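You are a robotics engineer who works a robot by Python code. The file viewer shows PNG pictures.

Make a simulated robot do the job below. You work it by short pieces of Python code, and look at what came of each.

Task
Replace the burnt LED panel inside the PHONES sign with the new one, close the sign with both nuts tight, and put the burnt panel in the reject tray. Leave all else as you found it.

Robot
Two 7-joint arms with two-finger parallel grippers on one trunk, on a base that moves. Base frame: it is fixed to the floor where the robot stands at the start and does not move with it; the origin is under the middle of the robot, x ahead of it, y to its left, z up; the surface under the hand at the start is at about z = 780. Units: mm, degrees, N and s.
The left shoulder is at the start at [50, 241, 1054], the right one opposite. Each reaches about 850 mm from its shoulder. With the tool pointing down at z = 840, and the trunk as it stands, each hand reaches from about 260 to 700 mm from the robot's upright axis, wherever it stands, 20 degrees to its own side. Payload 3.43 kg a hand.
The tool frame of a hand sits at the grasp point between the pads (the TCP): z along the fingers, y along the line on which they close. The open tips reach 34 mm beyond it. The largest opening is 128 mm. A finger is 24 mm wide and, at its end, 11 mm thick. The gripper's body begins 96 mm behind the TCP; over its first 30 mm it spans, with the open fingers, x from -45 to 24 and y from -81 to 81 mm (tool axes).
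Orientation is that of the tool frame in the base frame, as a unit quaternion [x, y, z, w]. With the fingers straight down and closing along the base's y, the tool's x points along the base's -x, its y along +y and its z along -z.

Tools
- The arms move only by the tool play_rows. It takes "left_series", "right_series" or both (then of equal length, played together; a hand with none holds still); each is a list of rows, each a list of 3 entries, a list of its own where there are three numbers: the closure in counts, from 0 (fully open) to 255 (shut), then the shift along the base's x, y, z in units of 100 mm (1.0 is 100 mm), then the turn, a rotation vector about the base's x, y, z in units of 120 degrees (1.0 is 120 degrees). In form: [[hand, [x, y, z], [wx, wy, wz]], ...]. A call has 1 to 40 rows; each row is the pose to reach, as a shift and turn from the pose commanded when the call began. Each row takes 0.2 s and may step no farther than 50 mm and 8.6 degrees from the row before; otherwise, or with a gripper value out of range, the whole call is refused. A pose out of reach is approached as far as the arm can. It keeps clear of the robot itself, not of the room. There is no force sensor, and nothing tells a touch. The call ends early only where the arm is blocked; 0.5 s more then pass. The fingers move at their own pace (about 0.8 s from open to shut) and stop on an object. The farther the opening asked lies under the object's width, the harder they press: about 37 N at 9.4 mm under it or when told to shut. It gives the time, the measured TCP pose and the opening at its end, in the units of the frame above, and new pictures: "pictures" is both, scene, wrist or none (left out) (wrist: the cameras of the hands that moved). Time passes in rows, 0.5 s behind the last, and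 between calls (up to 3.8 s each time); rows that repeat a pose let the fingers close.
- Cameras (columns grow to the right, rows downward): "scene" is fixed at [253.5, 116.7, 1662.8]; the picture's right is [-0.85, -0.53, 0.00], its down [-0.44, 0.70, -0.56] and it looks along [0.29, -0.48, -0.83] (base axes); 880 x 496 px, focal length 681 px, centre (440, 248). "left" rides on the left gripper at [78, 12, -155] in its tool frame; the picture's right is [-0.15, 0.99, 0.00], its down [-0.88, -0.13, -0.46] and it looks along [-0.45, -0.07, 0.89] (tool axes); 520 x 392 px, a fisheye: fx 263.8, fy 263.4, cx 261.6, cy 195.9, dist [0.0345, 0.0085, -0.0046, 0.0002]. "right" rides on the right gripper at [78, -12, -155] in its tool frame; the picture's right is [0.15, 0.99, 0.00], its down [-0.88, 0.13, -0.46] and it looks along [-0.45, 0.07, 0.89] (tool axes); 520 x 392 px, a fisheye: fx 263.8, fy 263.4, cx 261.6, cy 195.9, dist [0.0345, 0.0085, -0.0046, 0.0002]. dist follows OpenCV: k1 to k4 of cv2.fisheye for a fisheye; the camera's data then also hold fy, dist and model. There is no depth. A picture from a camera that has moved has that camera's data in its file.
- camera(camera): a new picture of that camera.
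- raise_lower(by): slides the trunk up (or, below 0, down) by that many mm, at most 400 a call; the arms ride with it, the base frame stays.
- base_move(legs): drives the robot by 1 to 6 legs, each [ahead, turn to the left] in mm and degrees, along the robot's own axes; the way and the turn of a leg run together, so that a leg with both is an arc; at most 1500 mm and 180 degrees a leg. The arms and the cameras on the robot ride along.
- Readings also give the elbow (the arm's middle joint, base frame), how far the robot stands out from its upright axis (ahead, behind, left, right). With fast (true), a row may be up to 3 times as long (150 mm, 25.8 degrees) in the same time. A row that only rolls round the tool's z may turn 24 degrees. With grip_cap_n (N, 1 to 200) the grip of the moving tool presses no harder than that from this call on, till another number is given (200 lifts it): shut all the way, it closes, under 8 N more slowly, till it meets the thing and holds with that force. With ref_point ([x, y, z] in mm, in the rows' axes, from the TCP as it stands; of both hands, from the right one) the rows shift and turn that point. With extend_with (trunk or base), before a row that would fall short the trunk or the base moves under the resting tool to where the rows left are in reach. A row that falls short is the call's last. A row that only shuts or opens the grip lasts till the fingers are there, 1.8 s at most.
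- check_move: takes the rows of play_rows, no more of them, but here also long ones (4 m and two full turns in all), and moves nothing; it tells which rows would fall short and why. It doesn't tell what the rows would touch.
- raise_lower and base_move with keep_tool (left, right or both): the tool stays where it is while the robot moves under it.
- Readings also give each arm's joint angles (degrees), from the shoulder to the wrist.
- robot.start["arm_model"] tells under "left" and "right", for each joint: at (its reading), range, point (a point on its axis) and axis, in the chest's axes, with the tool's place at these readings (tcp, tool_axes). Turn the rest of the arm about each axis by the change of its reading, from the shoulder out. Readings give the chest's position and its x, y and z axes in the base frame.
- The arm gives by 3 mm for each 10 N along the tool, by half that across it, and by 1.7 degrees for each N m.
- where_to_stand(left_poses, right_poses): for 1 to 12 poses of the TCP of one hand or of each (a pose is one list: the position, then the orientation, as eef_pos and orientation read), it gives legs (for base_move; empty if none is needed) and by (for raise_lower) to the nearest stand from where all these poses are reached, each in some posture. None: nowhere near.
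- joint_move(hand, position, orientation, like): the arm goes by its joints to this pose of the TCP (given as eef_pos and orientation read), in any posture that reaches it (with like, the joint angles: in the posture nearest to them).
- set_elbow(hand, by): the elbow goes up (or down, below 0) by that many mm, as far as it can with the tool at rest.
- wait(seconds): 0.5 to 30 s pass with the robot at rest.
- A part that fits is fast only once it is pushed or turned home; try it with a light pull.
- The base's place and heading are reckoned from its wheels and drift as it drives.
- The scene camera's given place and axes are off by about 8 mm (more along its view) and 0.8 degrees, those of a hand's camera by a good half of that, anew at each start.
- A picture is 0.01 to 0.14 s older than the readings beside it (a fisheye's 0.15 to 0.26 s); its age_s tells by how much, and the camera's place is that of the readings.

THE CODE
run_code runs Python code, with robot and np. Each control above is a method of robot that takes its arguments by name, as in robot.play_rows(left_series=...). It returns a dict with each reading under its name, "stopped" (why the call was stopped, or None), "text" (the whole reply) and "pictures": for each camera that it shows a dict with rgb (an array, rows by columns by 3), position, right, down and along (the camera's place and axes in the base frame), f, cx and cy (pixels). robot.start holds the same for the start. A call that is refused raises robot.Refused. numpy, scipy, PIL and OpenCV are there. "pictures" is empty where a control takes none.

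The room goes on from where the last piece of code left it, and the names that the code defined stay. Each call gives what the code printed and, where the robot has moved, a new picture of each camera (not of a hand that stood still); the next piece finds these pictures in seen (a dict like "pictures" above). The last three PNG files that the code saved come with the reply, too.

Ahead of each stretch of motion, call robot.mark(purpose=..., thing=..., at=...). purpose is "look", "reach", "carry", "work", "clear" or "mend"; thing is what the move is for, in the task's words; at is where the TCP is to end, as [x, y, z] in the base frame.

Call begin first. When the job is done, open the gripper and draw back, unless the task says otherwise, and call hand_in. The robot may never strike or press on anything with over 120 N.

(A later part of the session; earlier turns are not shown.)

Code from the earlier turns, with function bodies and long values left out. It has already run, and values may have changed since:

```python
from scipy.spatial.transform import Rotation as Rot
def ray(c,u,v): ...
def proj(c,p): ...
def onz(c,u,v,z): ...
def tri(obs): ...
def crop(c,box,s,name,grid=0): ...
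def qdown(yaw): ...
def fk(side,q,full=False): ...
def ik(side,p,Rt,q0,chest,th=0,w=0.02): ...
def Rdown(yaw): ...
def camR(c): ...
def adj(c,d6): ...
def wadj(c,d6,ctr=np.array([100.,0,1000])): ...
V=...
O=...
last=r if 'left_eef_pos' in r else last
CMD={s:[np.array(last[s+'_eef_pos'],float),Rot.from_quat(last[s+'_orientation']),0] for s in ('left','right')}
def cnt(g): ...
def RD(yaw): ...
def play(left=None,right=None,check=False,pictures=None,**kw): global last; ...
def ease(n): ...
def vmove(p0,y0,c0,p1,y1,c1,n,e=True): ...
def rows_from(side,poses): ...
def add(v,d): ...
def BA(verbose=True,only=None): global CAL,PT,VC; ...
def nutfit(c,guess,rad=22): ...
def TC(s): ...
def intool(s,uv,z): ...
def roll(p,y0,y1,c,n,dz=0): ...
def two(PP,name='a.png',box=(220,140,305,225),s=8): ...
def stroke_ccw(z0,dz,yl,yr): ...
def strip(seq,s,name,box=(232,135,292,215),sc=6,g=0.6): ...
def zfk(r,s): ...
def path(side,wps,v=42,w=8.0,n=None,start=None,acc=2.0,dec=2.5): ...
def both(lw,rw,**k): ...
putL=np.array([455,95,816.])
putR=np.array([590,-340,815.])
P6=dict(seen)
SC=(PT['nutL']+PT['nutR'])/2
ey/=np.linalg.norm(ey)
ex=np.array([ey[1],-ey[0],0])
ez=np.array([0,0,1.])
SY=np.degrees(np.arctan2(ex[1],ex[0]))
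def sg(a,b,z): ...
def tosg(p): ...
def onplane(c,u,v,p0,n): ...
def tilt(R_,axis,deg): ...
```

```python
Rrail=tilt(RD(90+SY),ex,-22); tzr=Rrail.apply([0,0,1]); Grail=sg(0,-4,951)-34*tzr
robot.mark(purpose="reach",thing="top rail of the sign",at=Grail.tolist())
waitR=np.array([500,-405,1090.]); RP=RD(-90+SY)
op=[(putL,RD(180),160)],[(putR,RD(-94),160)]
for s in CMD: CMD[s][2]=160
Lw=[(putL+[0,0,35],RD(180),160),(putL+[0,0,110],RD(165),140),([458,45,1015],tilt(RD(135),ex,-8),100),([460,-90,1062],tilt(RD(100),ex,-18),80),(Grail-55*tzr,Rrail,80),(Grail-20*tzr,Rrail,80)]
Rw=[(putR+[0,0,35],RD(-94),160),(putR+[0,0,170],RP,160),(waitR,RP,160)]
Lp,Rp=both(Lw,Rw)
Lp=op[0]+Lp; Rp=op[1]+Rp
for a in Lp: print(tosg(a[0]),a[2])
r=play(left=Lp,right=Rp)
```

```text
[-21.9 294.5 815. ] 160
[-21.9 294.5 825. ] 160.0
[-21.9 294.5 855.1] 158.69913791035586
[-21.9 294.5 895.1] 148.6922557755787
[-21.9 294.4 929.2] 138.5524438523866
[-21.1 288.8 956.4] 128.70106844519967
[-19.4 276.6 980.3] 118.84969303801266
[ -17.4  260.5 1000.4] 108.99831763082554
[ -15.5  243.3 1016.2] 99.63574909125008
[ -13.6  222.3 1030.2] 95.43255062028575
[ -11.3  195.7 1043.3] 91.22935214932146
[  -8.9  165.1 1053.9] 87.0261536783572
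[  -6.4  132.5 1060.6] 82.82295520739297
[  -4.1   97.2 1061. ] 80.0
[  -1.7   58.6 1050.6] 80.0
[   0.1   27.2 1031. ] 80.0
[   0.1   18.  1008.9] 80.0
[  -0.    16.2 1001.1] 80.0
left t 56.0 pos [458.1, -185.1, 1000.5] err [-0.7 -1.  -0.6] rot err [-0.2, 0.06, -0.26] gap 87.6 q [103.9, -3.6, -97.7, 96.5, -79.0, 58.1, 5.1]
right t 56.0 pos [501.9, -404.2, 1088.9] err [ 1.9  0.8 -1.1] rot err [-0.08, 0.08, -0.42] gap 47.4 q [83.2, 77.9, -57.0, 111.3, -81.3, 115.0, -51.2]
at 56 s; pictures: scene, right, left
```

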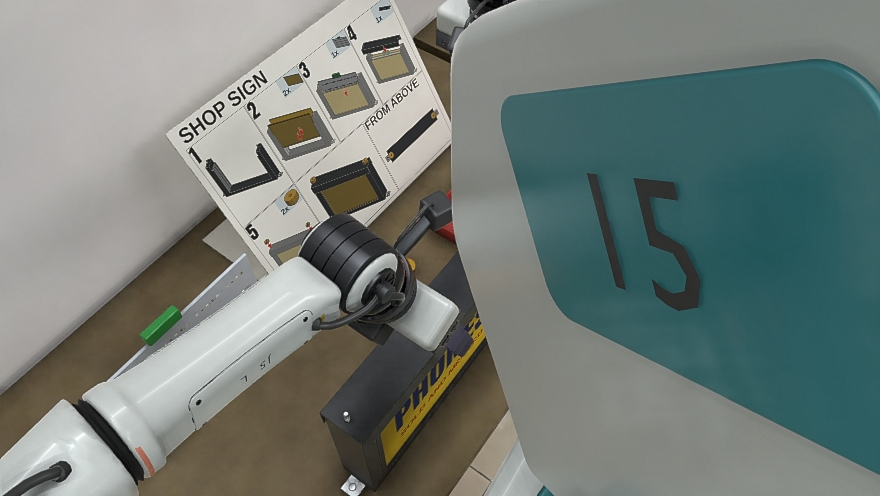

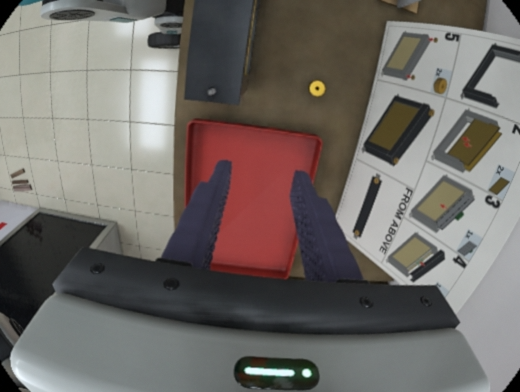

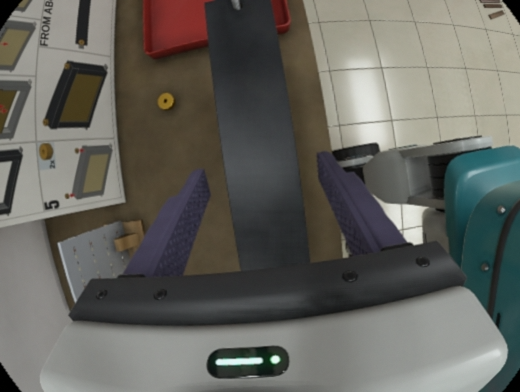

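```python
P7=dict(seen); r7=last
Lp=path('left',[(Grail+[0.4,0.5,0.3],Rrail,90)],n=3); Lp+=[(Lp[-1][0],Rrail,255)]
r=play(left=Lp)
RAIL0=(CMD['left'][0].copy(),np.array(r['left_eef_pos']),Rot.from_quat(r['left_orientation']),zfk(r,'left'))
print(RAIL0)
```

```text
left t 57.8 pos [458.3, -191.7, 981.3] err [-0.4 -0.6 -1.5] rot err [-0.27, 0.03, -0.0] gap 57.1 q [102.9, -5.3, -100.2, 95.4, -80.1, 55.6, 5.5]
(array([ 458.7, -191.1,  982.8]), array([ 458.3, -191.7,  981.3]), Rotation.from_matrix(array([[-0.1, -1. , -0. ],
                            [-0.9,  0.1, -0.4],
                            [ 0.4,  0. , -0.9]])), array([ 458. , -190.7,  980.8]))
at 58 s; pictures: scene, left
```

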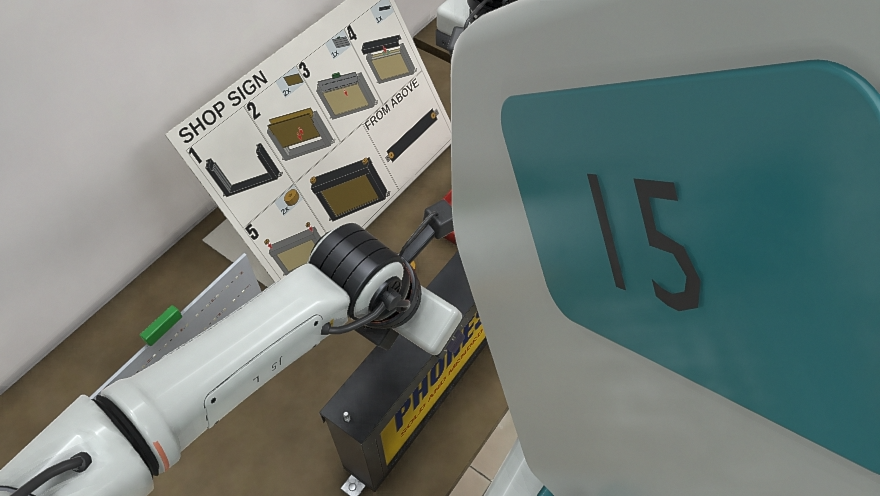

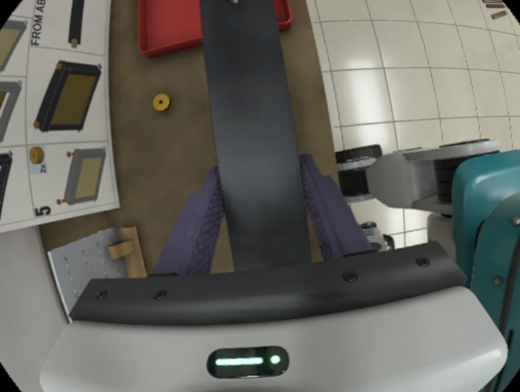

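```python
P8=dict(seen); r8=last; P8['right']=robot.camera(camera='right')['pictures']['right']
robot.mark(purpose="carry",thing="top rail off the sign",at=[450,200,1050])
g0=RAIL0[0]
Lp=path('left',[(g0+[0,0,58],Rrail,255)],v=16)
r=play(left=Lp)
P9=dict(scene=robot.camera(camera='scene')['pictures']['scene'],left=robot.camera(camera='left')['pictures']['left'],right=robot.camera(camera='right')['pictures']['right']); r9=r
print(zfk(r,'left'))
crop(P9['right'],(150,0,290,140),7,'a.png',10)
crop(P9['scene'],(300,350,440,496),7,'b.png',10)
```

```text
left t 59.3 pos [458.4, -191.9, 1040.3] err [-0.3 -0.8 -0.5] rot err [-0.09, 0.17, -0.11] gap 57.1 q [107.2, -4.4, -94.0, 94.0, -74.5, 61.6, 3.7]
[ 458.4 -191.2 1038. ]
at 59 s; pictures: scene, left, a.png, b.png
```

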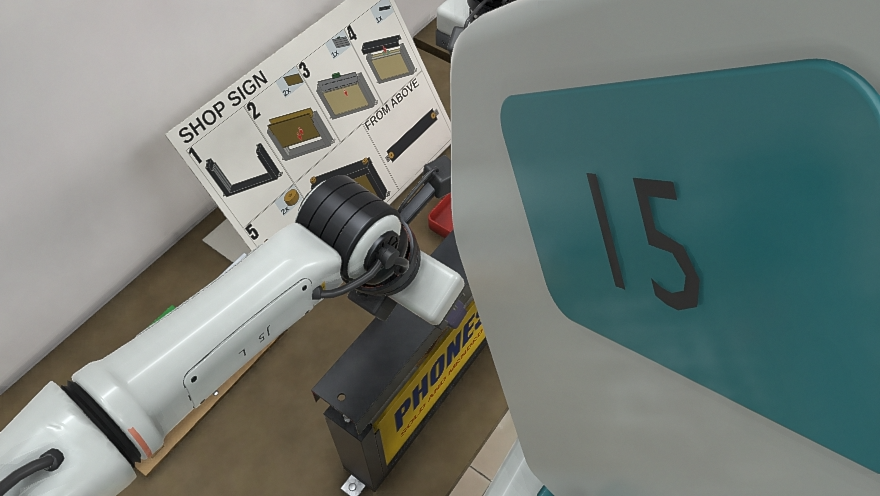

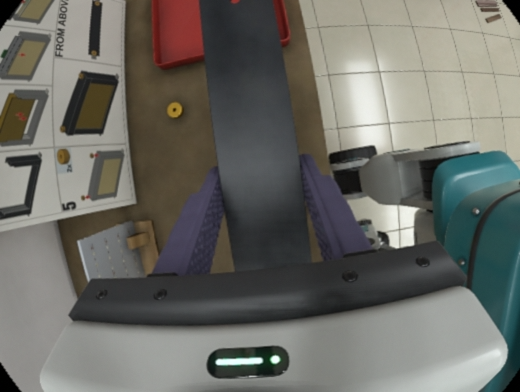

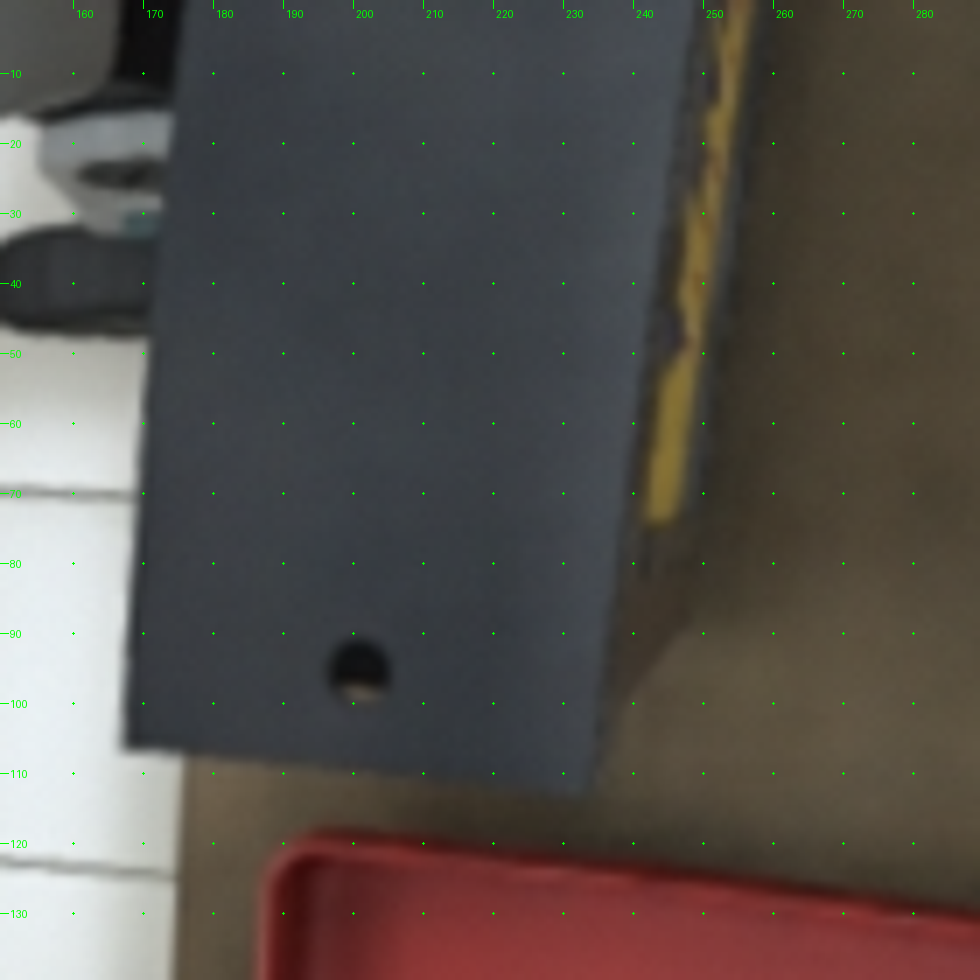

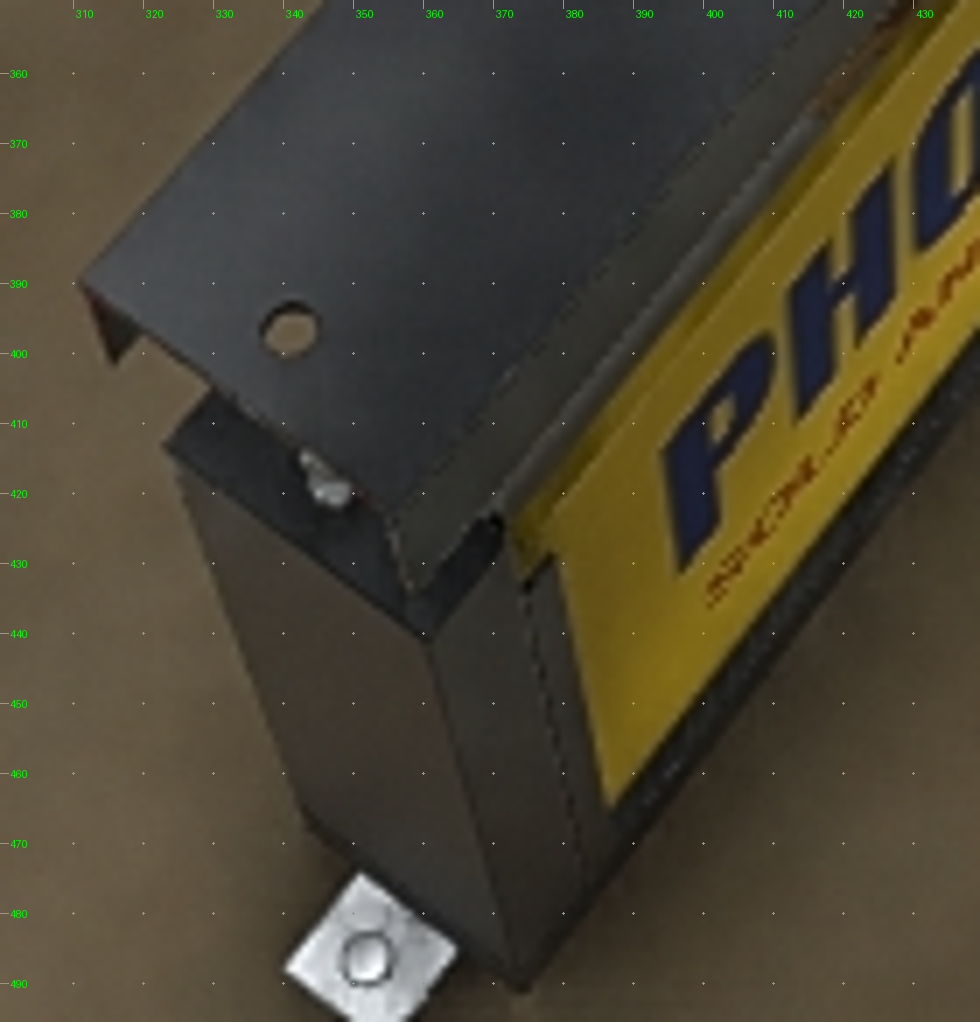

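```python
parkL=np.array([470,200,1055.])
Lp=path('left',[(parkL,Rrail,255)])
Rp=[(CMD['right'][0],RP,160)]*3+path('right',[(sg(0,-60,1082),RP,160),(sg(0,0,1060),RP,160)],n=len(Lp)-2)
print(len(Lp),len(Rp))
play(left=Lp,right=Rp,check=True)
Rp2=Rp+[(sg(0,0,z),RP,160) for z in (1020,980,1020,1060,1100,1140,1180,1200)]
play(left=Lp,right=Rp2,check=True);
```

```text
12 13
every row is in reach
every row is in reach
at 59 s; pictures: scene
```

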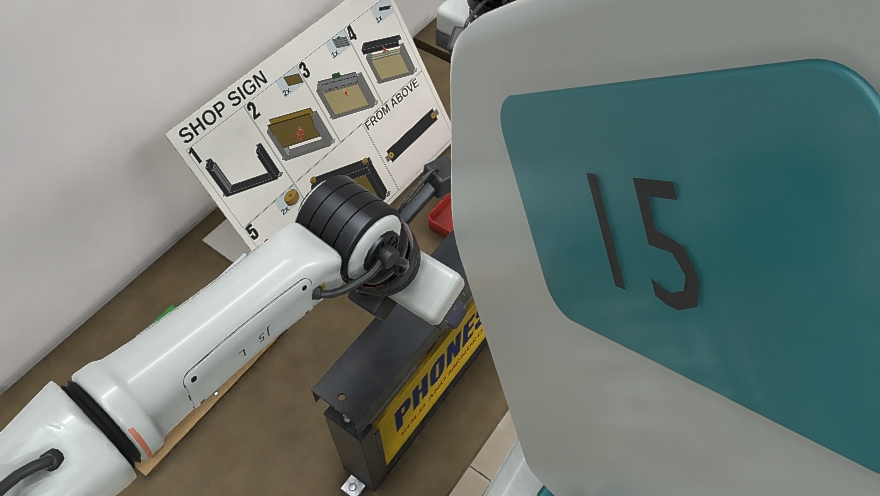

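```python
robot.mark(purpose="reach",thing="burnt LED panel (rail held aside)",at=sg(0,0,1060).tolist())
r=play(left=Lp,right=Rp)
print(r['text'])
```

```text
left t 62.3 pos [467.5, 198.5, 1053.0] err [-2.5 -1.5 -2. ] rot err [-0.1, 0.01, -0.08] gap 57.1 q [106.8, 71.9, -92.9, 129.2, -64.6, 78.9, -36.3]
right t 62.3 pos [457.9, -199.3, 1058.7] err [ 0.1  1.  -1.3] rot err [-0.24, 0.09, -0.49] gap 47.4 q [95.1, 53.5, -73.8, 130.5, -74.1, 103.4, -6.7]
time: 62.3
left_eef_pos: [467.5, 198.5, 1053.0]
left_orientation: [-0.671, 0.717, -0.131, -0.14]
left_finger_gap: 57.1
left_joint angles: [106.8, 71.9, -92.9, 129.2, -64.6, 78.9, -36.3]
left_elbow: [298.7, 531.0, 1228.5]
right_eef_pos: [457.9, -199.3, 1058.7]
right_orientation: [0.733, 0.681, -0.002, 0.001]
right_finger_gap: 47.4
right_joint angles: [95.1, 53.5, -73.8, 130.5, -74.1, 103.4, -6.7]
right_elbow: [383.7, -478.9, 1221.4]
left joints allow a turn about the tool's z of: [130.0, -210.0]
right joints allow a turn about the tool's z of: [180.0, -160.0]
trunk travel left (down, up): [-367.0, 34.0]
robot x, y, heading: [136.6, 1.3, -0.1]
stands out: [399.0, 280.0, 591.0, 543.0]
chest position: [137.5, 0.0, 1198.4]
chest axes: [[1.0, -0.0037, 0.0], [0.0037, 1.0, 0.0], [0.0, 0.0, 1.0]]
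at 62 s; pictures: scene, right, left
```

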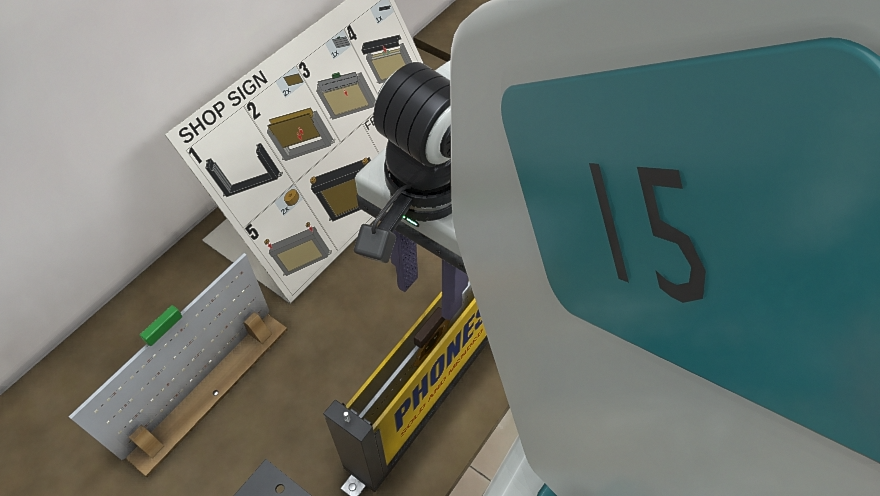

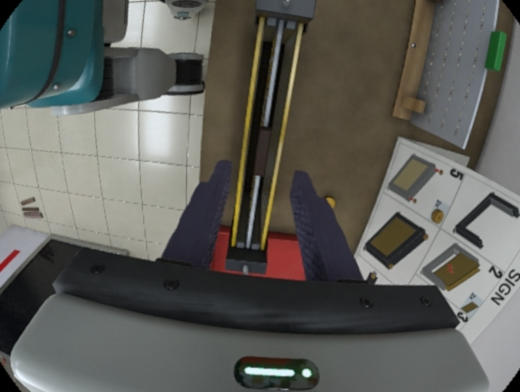

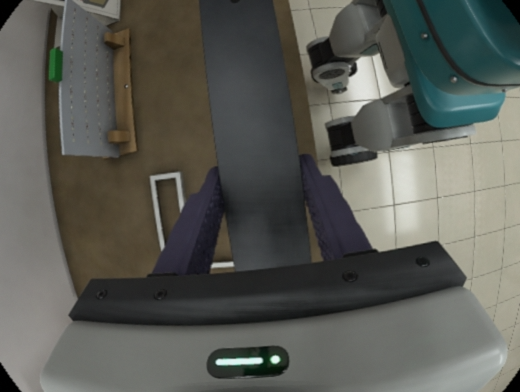

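```python
P10=dict(seen); r10=last
def gam(c,g=0.6): return dict(c,rgb=(255*(c['rgb']/255.)**g).astype(np.uint8))
crop(gam(P10['right']),(225,0,335,140),9,'a.png',10)
crop(gam(P10['right']),(205,115,315,285),8,'b.png',10)
crop(gam(P10['scene']),(315,280,495,450),7,'c.png',10)
```

```text
at 62 s; pictures: a.png, b.png, c.png
```

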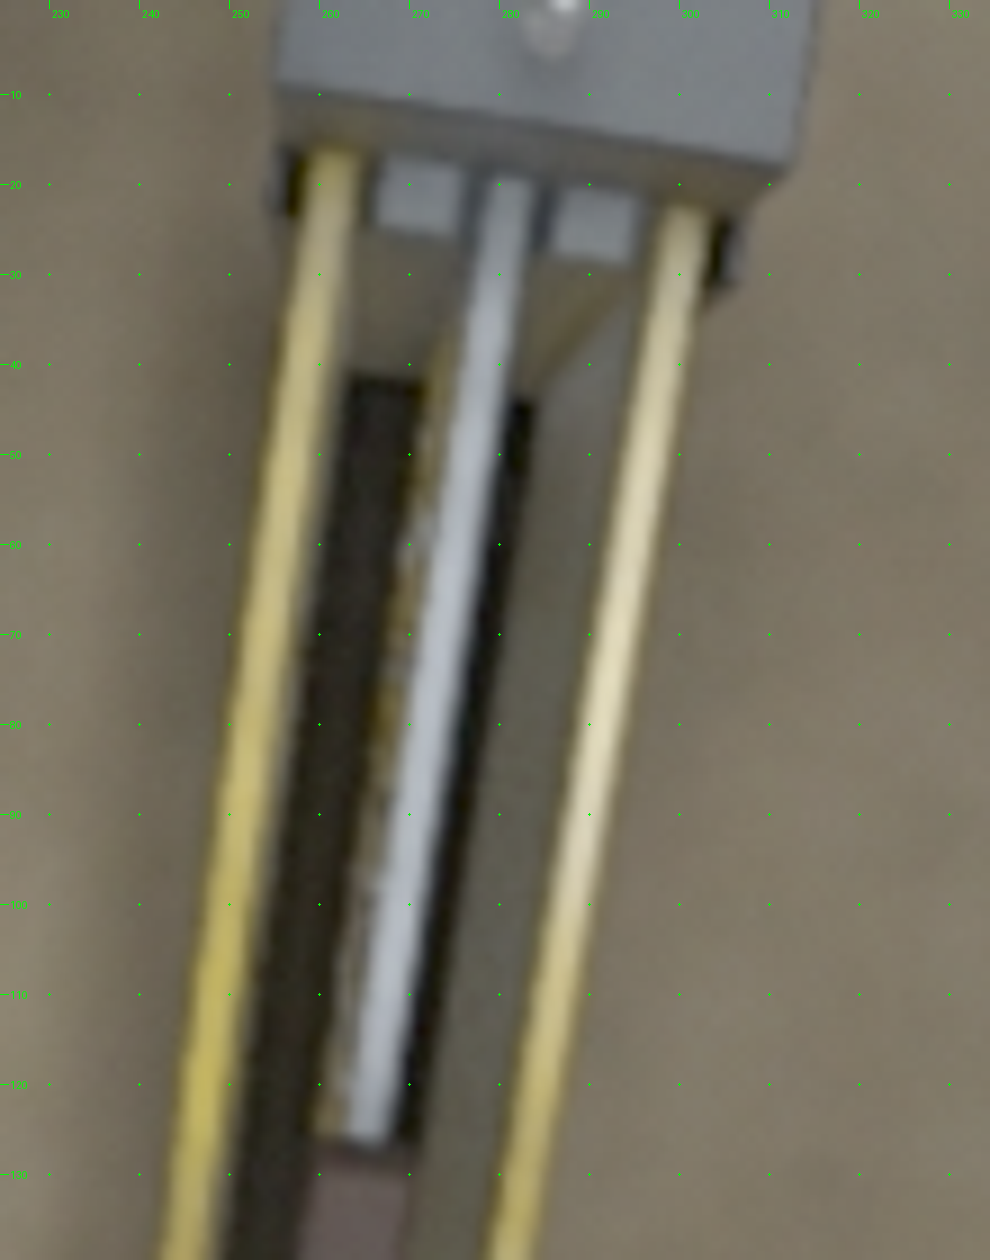

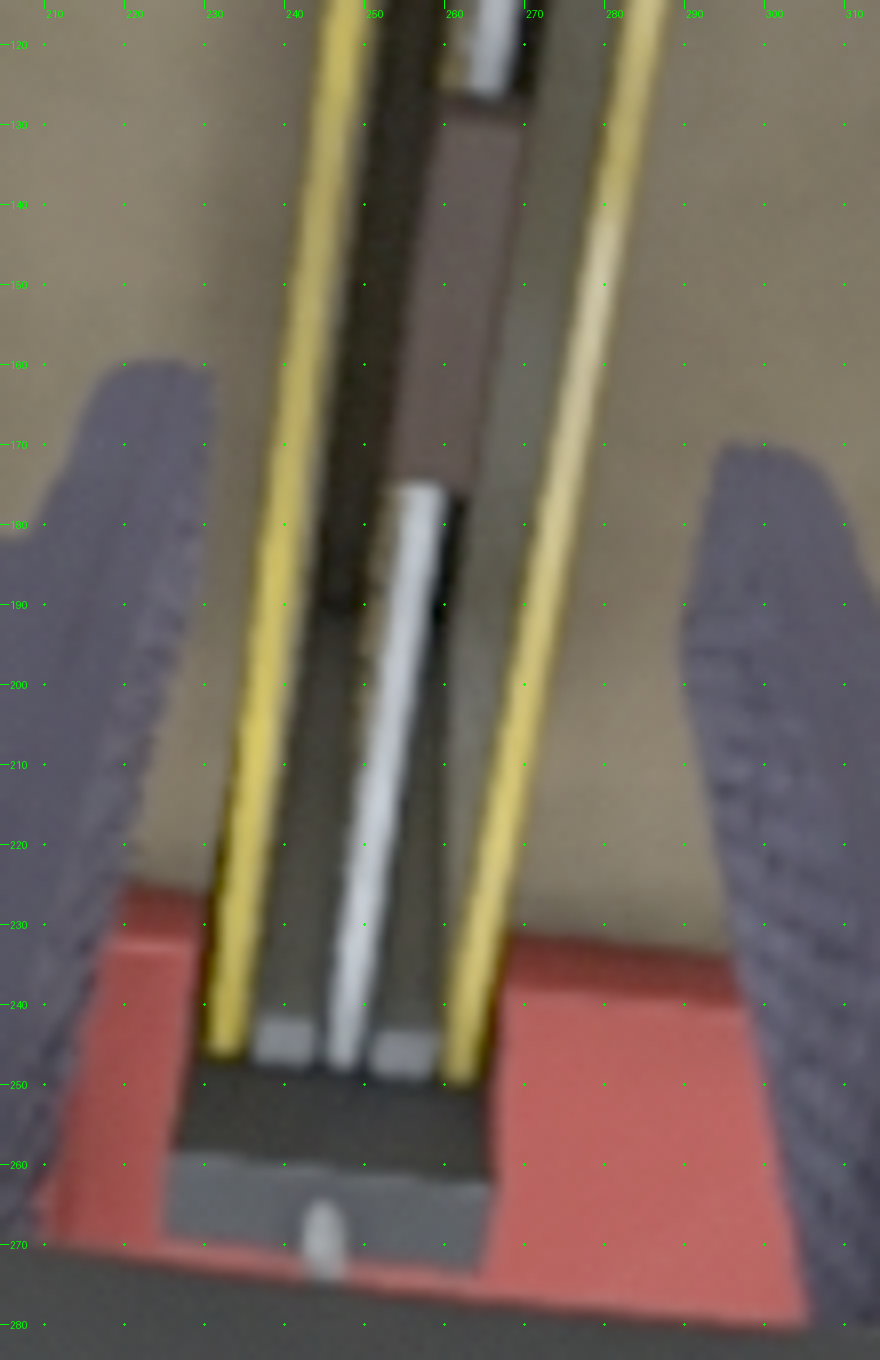

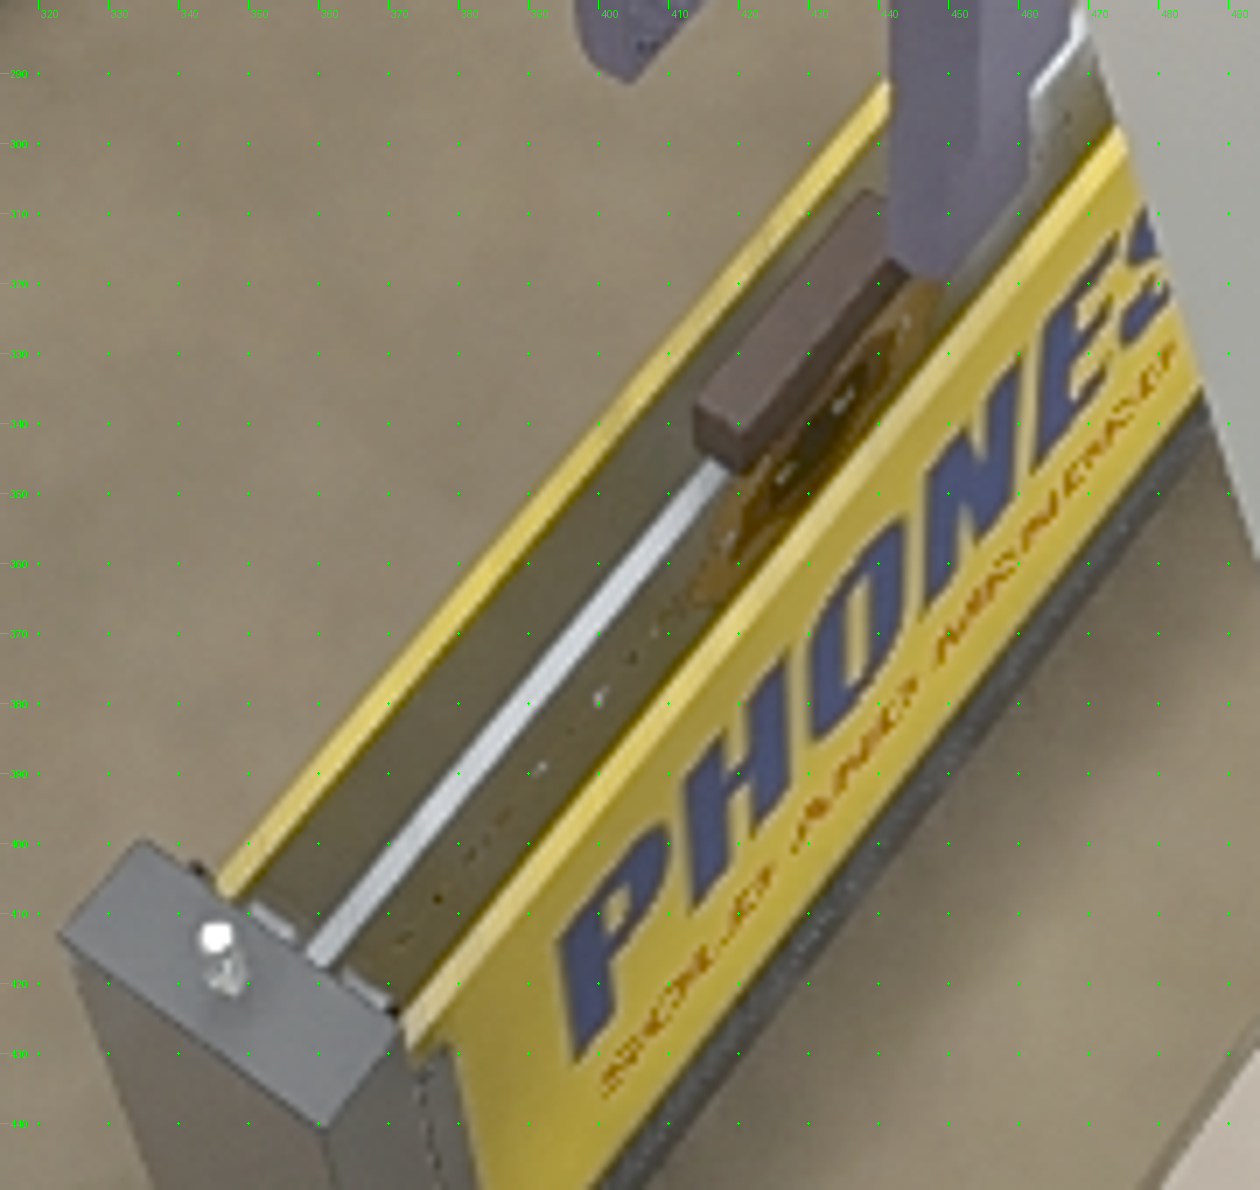

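```python
V['R10']=('right',P10['right'],2); V['L10']=('left',P10['left'],2)
add('R10',{'poFi':(312.5,17.7),'poNi':(255,9.3),'ogFL':(270,130),'ogNL':(259,128.7),'ogFR':(263.7,176.3),'opL':(281,19.5),'fcF':(301,23),'fcN':(261.7,16.3),'bdL':(398,137.5),'stS':(414,45),'stR':(394,116.5),'pTR':(468,148),'gTL':(505,33),'gTR':(500,70.5)})
add('S',{'poFi':(335,399.3),'poNi':(371.5,425),'ogFL':(413.7,336.7),'ogNL':(420.5,341),'ogFR':(438.5,306.5)})
crop(P10['right'],(380,0,520,170),8,'a.png',10)
crop(P10['left'],(35,0,155,170),8,'b.png',10)
for n in ['poFi','poNi','ogFL','ogNL','ogFR']:
    p,e=tri([(VC['S'],*O[n]['S']),(adj(P10['right'],CAL['right']),*O[n]['R10'])]); print(n,tosg(p),e)
c=adj(P10['right'],CAL['right'])
for z in (940,946,952):
    print(z,'L',[tosg(onz(c,u,v,z))[:2] for u,v in [(258.5,16),(264.7,16.7),(266.5,17.3),(276.3,18.3),(278.3,19),(283.8,19.7),(286.3,20),(295.5,21.3),(298.3,22.5),(303.5,23),(266,24.7),(275.5,25.8),(285.5,27.5),(294.5,28.7)]])
    print(z,'R',[tosg(onz(c,u,v,z))[:2] for u,v in [(230.3,246),(235,246.5),(236,247),(243.7,247.7),(245.5,248),(249.3,248.3),(250.6,248.7),(259,249.5),(260,249.7),(264,250),(236.5,241.5),(259,244)]])
print('post R',[tosg(onz(c,u,v,971)) for u,v in [(225.7,258.3),(266.3,262.3),(224.5,270),(264.3,273.5)]])
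print('post L',[tosg(onz(VC['S'],u,v,971)) for u,v in [(335,399.3),(371.5,425),(323,413),(361,440.3)]])
```

```text
poFi [ 25.4 135.8 969.9] [0.3, 0.3]
poNi [-24.4 134.8 970. ] [0.1, 0.1]
ogFL [  4.9  24.9 962.1] [1.0, 1.0]
ogNL [ -5.6  25.4 964.6] [0.7, 0.7]
ogFR [  7.  -27.1 954.9] [0.7, 0.7]
940 L [array([-21.8, 135.1]), array([-15.8, 135.2]), array([-14. , 134.9]), array([ -4.5, 135.4]), array([ -2.5, 135. ]), array([  2.8, 135.2]), array([  5.3, 135.3]), array([ 14.3, 135.7]), array([ 17.2, 135. ]), array([ 22.3, 135.5]), array([-13.4, 127.3]), array([ -4.1, 127.7]), array([  5.7, 127.6]), array([ 14.5, 128. ])]
940 R [array([ -20.4, -136.2]), array([ -14.2, -136. ]), array([ -12.8, -136.6]), array([  -2.7, -136.2]), array([  -0.3, -136.3]), array([   4.7, -136. ]), array([   6.5, -136.5]), array([  17.6, -136.1]), array([  18.9, -136.3]), array([  24.2, -136. ]), array([ -13. , -127.5]), array([  16.3, -127.1])]
946 L [array([-21.6, 133.9]), array([-15.7, 134. ]), array([-13.9, 133.7]), array([ -4.7, 134.2]), array([ -2.7, 133.8]), array([  2.5, 134. ]), array([  4.9, 134.1]), array([ 13.7, 134.5]), array([ 16.6, 133.8]), array([ 21.5, 134.3]), array([-13.3, 126.3]), array([ -4.3, 126.6]), array([  5.3, 126.6]), array([ 14., 127.])]
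946 R [array([ -20.2, -131.4]), array([ -14.1, -131.2]), array([ -12.8, -131.8]), array([  -2.9, -131.4]), array([  -0.5, -131.6]), array([   4.4, -131.3]), array([   6.1, -131.7]), array([  16.9, -131.4]), array([  18.3, -131.5]), array([  23.4, -131.3]), array([ -13. , -122.9]), array([  15.7, -122.5])]
952 L [array([-21.4, 132.7]), array([-15.6, 132.8]), array([-13.9, 132.5]), array([ -4.8, 133. ]), array([ -2.9, 132.6]), array([  2.2, 132.8]), array([  4.6, 132.9]), array([ 13.2, 133.3]), array([ 16. , 132.6]), array([ 20.8, 133.1]), array([-13.3, 125.3]), array([ -4.4, 125.6]), array([  5. , 125.5]), array([ 13.4, 125.9])]
952 R [array([ -20. , -126.6]), array([ -14. , -126.5]), array([ -12.7, -127.1]), array([  -3. , -126.7]), array([  -0.8, -126.8]), array([   4. , -126.5]), array([   5.7, -126.9]), array([  16.3, -126.6]), array([  17.6, -126.8]), array([  22.7, -126.5]), array([ -12.9, -118.3]), array([  15.1, -118. ])]
post R [array([ -23.3, -131.4,  971. ]), array([  25.9, -130.1,  971. ]), array([ -23.5, -151.1,  971. ]), array([  26.4, -149.1,  971. ])]
post L [array([ 24.7, 136. , 971. ]), array([-24.6, 135.1, 971. ]), array([ 25. , 154.9, 971. ]), array([-26.1, 154. , 971. ])]
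at 62 s; pictures: a.png, b.png
```

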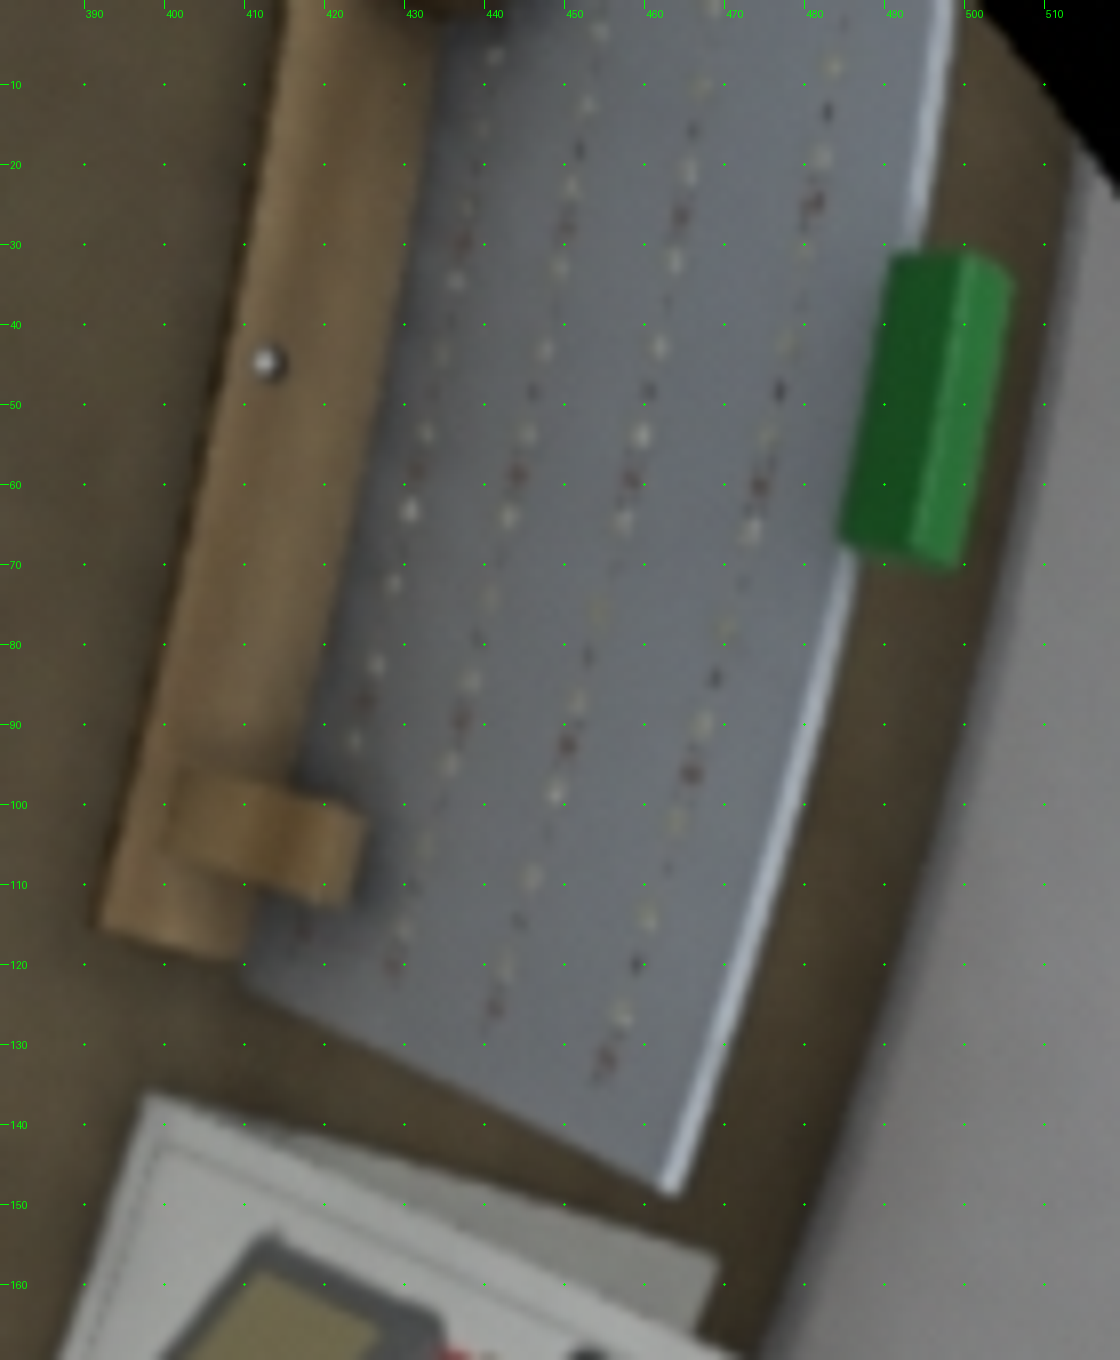

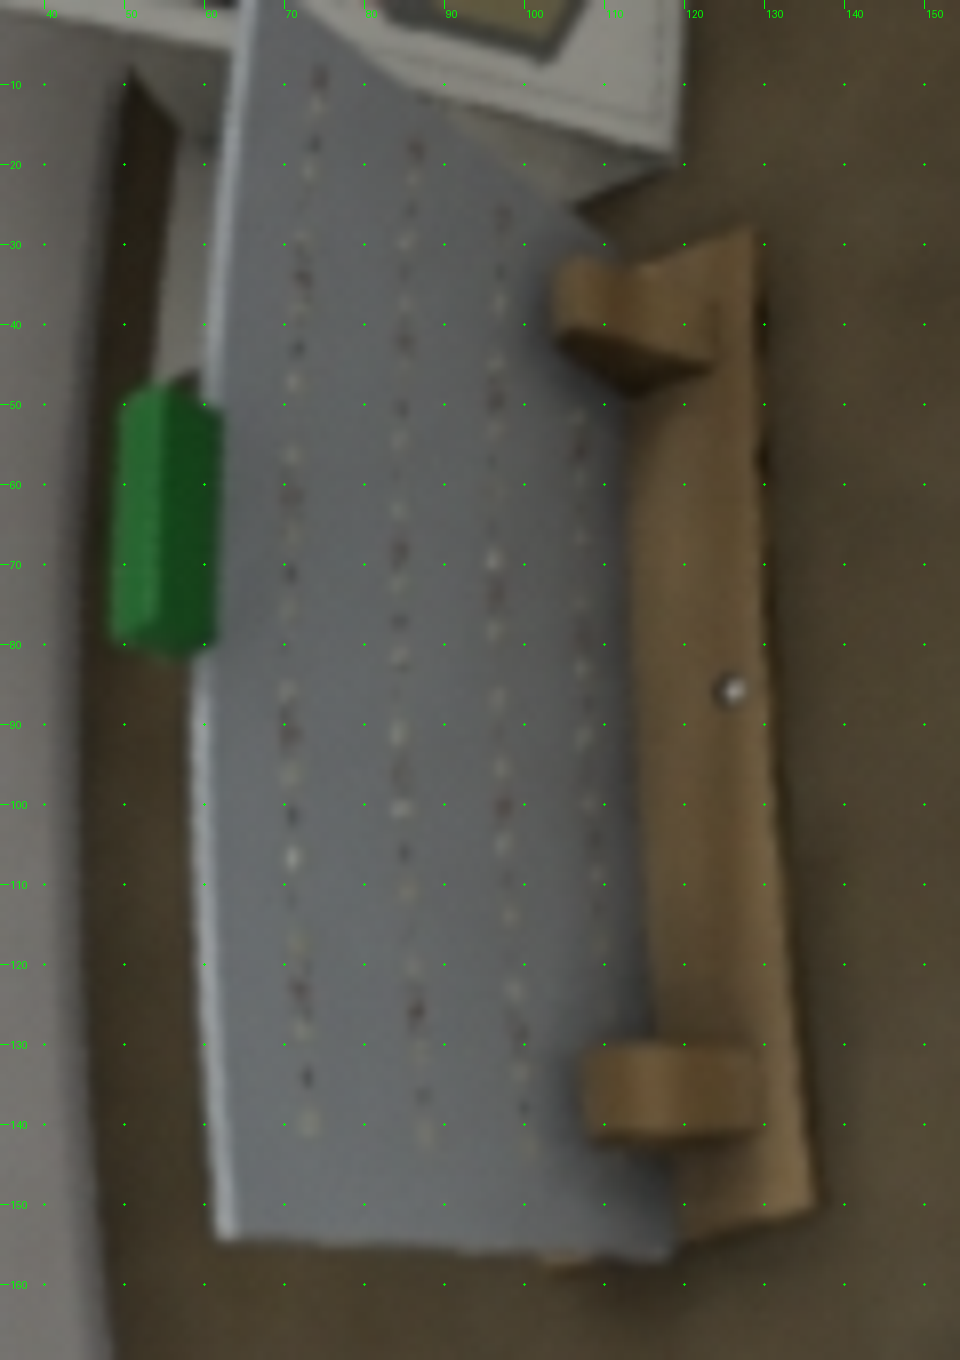

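```python
add('R10',{'stS':(412.8,44.7),'stR':(391.7,115.7),'pTR':(463.3,148.7),'gTL':(503,33),'gTR':(496,69.7),'bdL':(397.7,136)})
add('L10',{'stS':(125.7,85.7),'stR':(128.7,28),'stL':(136.3,150.3),'pTL':(62.7,154.2),'gTL':(51,79),'gTR':(52.3,48.3),'pBL':(118.3,156.7),'bdL':(119,18.5)})
O['pBL']={k:v for k,v in O['pBL'].items()}
BA(only=['nutL','nutR','stR','stL','stS','pTL','pTR','gTL','gTR','pBL','poFi','poNi','ogFL','ogNL','ogFR','bdL'])
for n in ['nutL','nutR','poFi','poNi','ogFL','ogNL','ogFR']: print(n,tosg(PT[n]))
def ridge(c,p0,p1,n=12,hw=5,f=lambda im:im.sum(-1)):
    from scipy.ndimage import map_coordinates
    g=f(c['rgb'].astype(float)); p0=np.array(p0,float); p1=np.array(p1,float); d=(p1-p0)/np.linalg.norm(p1-p0); nn=np.array([-d[1],d[0]]); out=[]
    for t in np.linspace(0,1,n):
        s=np.linspace(-hw,hw,61); pr=0
        for k in (-1,0,1):
            q=(p0+(p1-p0)*t+k*d)[None]+s[:,None]*nn; pr=pr+map_coordinates(g,[q[:,1],q[:,0]],order=1)
        w=np.clip(pr-(pr.max()+pr.min())/2,0,None); out.append(p0+(p1-p0)*t+nn*(w@s)/w.sum())
    return np.array(out)
Sx=dict(VC['S'],rgb=P10['scene']['rgb'])
for nm,a,p0,p1 in [('panel',0,(364,411),(412,352)),('back face',19.6,(350,403),(436,298)),('front face',-18.7,(378,421),(468,306))]:
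    pts=ridge(Sx,p0,p1,6,4); print(nm,[tosg(onplane(Sx,u,v,sg(a,0,0),ex))[1:] for u,v in pts])
print('grip',[tosg(onplane(Sx,u,v,sg(0,25,0),ey)) for u,v in [(413.7,336.7),(420.5,341),(413.7,343),(420.7,347.3)]])
Rx=dict(VC['R10'],rgb=P10['right']['rgb'])
for p0,p1 in [((280,26),(266,120)),((257,180),(248,243))]:
    print([tosg(onz(Rx,u,v,943))[:2] for u,v in ridge(Rx,p0,p1,5,4)])
```

```text
{'scene': [3.89, -1.29, 3.68, 0.46, 0.05, -0.48], 'left': [-0.34, -0.94, -3.71, -0.79, 0.14, -0.11], 'right': [-1.1, -1.24, -0.64, 0.37, 0.32, -0.29]} [ -0.    0.7   0.5  -0.   -0.   -0.4 -11.3   1.1  -0.2   0.   -0.1  -0.2] 64.00348360574102
nutL [466.9 -55.4 990.4] [0.4 0.4 0.9] {'S': 0.3, 'L0': 0.2, 'R0': 0.3, 'L1': 0.2, 'R1': 0.2, 'L2': 0.3, 'R2': 0.4, 'L3': 0.1}
nutR [ 448.6 -344.5  990.7] [0.5 0.5 0.9] {'S': 0.1, 'L0': 0.2, 'L1': 0.2, 'R1': 0.2, 'R2': 0.1, 'R3': 0.3}
stL [697.6  94.8 785.2] [1.1 0.8 1.7] {'S': 0.2, 'L0': 0.3, 'L1': 0.2, 'R1': 0.3, 'L2': 0.3, 'L10': 0.4}
stR [ 681.3 -164.1  785.2] [1.  0.8 1.7] {'S': 0.5, 'L0': 0.6, 'L1': 0.3, 'R1': 0.3, 'L2': 0.2, 'R10': 0.4, 'L10': 0.3}
stS [698.4 -35.2 786.9] [1.4 0.8 2.4] {'S': 0.2, 'L0': 0.4, 'L1': 0.1, 'L2': 0.1, 'R10': 0.1, 'L10': 0.1}
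pTL [737.7  97.2 936.1] [1.2 0.7 1.5] {'S': 0.4, 'L1': 0.3, 'L2': 0.2, 'L10': 0.1}
pTR [ 720.9 -171.6  936. ] [1.1 0.8 1.5] {'S': 0.6, 'L1': 0.4, 'R1': 0.4, 'R10': 0.3}
pBL [736.5  97.  788.4] [2.1 0.9 3.4] {'S': 0.1, 'L0': 0.2, 'L1': 0.7, 'L10': 0.1}
gTL [732.7 -12.9 952.7] [1.1 0.7 1.4] {'S': 0.4, 'L1': 0.3, 'L2': 0.4, 'R10': 0.3, 'L10': 0.5}
gTR [729.3 -62.  952.9] [1.1 0.7 1.4] {'S': 0.6, 'L1': 0.6, 'L2': 0.8, 'R10': 0.3, 'L10': 0.1}
bdL [ 704.2 -200.1  782.8] [0.9 0.7 1.6] {'S': 0.1, 'L0': 0.0, 'L1': 0.3, 'R1': 0.5, 'L2': 0.2, 'R6': 0.2, 'R10': 0.4, 'L10': 0.3}
poFi [492.2 -66.6 969.1] [0.7 0.6 2. ] {'R10': 0.2, 'S': 0.2}
poNi [442.1 -64.3 970. ] [0.6 0.6 1.9] {'R10': 0.3, 'S': 0.4}
ogFL [ 464.3 -176.1  962.3] [0.8 1.2 3.4] {'R10': 0.3, 'S': 0.3}
ogNL [ 453.7 -174.8  965.2] [0.7 1.1 3.1] {'R10': 0.0, 'S': 0.0}
ogFR [ 462.4 -227.   958.1] [0.9 1.9 4. ] {'R10': 0.0, 'S': 0.0}
nutL [ -0.3 145.2 990.4]
nutR [   0.2 -144.5  990.7]
poFi [ 25.7 135.7 969.1]
poNi [-24.5 134.7 970. ]
ogFL [  4.9  24.5 962.3]
ogNL [ -5.8  25.2 965.2]
ogFR [  6.4 -26.3 958.1]
panel [array([121.3, 944. ]), array([104.5, 943.8]), array([ 87.4, 943.9]), array([ 70. , 944.2]), array([ 52.2, 944.3]), array([ 34.1, 944.6])]
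back face [array([122.9, 942.5]), array([ 92.4, 942.2]), array([ 61.1, 942.9]), array([ 28.6, 943.7]), array([ -5.8, 942.6]), array([-41. , 942.9])]
front face [array([120.8, 942.8]), array([ 88.5, 942.7]), array([ 54.9, 942.9]), array([ 19.6, 942. ]), array([-16.9, 942.2]), array([-54.7, 942.9])]
grip [array([  4. ,  25. , 964.3]), array([ -5.6,  25. , 964.8]), array([  4.6,  25. , 947.8]), array([ -5.6,  25. , 948.8])]
[array([  0.4, 127.3]), array([  0.3, 103.3]), array([ 0.4, 79.4]), array([ 0.5, 55.3]), array([ 0.3, 30.5])]
[array([  0.4, -38.1]), array([  0.4, -58.1]), array([  0.4, -79.5]), array([   0.5, -102.4]), array([   0.7, -127.1])]
at 62 s; pictures: none, as the robot has not moved
```

```python
def toolpose(vc,s):
    tc=TC(s); Rw=camR(vc)@camR(tc).T; return vc['position']-Rw@tc['position'],Rot.from_matrix(Rw)
p,Rw=toolpose(VC['R10'],'right'); print(p-CMD['right'][0],(Rw*CMD['right'][1].inv()).as_rotvec(degrees=True).round(2).tolist())
SC=(PT['nutL']+PT['nutR'])/2; SC[2]=0
ey=PT['nutL']-PT['nutR']; ey[2]=0; ey/=np.linalg.norm(ey); ex=np.array([ey[1],-ey[0],0]); SY=np.degrees(np.arctan2(ex[1],ex[0])); print(SC,SY)
RP=RD(-90+SY)
CMD['right'][1]=Rot.from_euler('z',-0.3,degrees=True)*CMD['right'][1]
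Gold=sg(0.2,-0.5,983)
robot.mark(purpose="reach",thing="burnt LED panel",at=Gold.tolist())
Rp=path('right',[(Gold+[0,0,30],RP,195),(Gold,RP,200)],v=25)
r=play(right=Rp)
```

```text
[ 0.6 -0.4  0.4] [-0.33, 0.23, -0.68]
[ 457.8 -200.     0. ] -3.62371454873204
right t 63.7 pos [458.2, -200.3, 983.3] err [0.3 0.2 0.3] rot err [-0.16, 0.01, -0.1] gap 28.8 q [85.0, 55.7, -79.7, 133.9, -87.8, 96.4, -8.5]
at 64 s; pictures: scene, right
```

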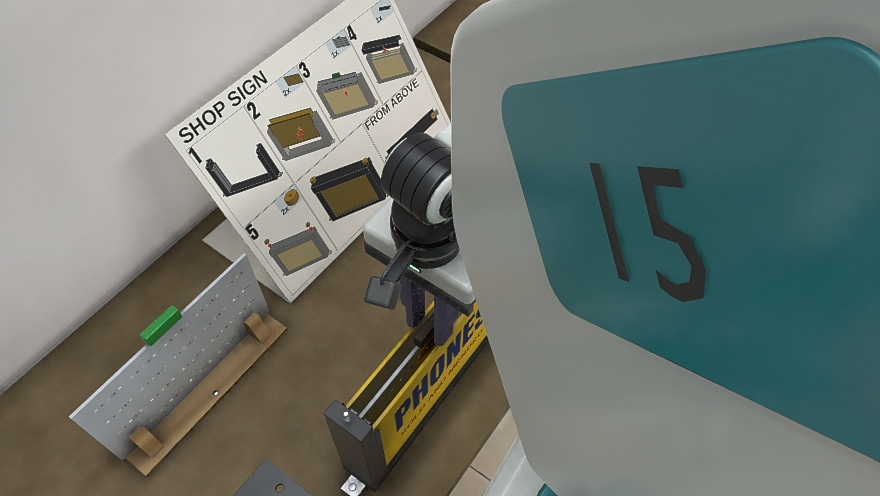

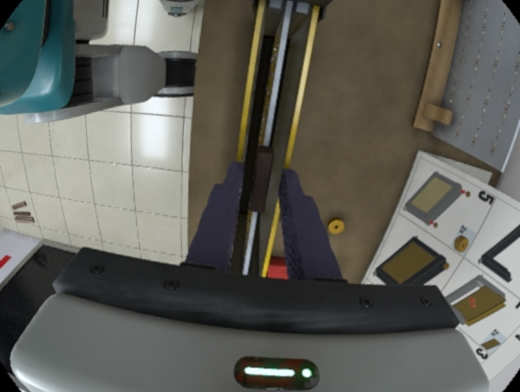

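```python
P11=dict(seen); r11=last
crop(gam(P11['right']),(215,125,315,235),10,'a.png',10)
crop(gam(P11['right']),(240,0,340,70),12,'b.png',10)
crop(gam(P11['scene']),(390,280,480,370),12,'c.png',10)
Rx=dict(TC('right'),rgb=P11['right']['rgb'])
for p0,p1 in [((288,8),(269,138)),((255,216),(246,270))]:
    print([onz(Rx,u,v,38)[:2] for u,v in ridge(Rx,p0,p1,5,5)])
```

```text
[array([128.1,  -1.6]), array([104.2,  -1.5]), array([80.7, -1.4]), array([56.9, -1.4]), array([32.2, -1.2])]
[array([-36.3,  -1.1]), array([-50.4,  -1. ]), array([-65.5,  -1. ]), array([-81.7,  -0.9]), array([-99.4,  -0.8])]
at 64 s; pictures: a.png, b.png, c.png
```

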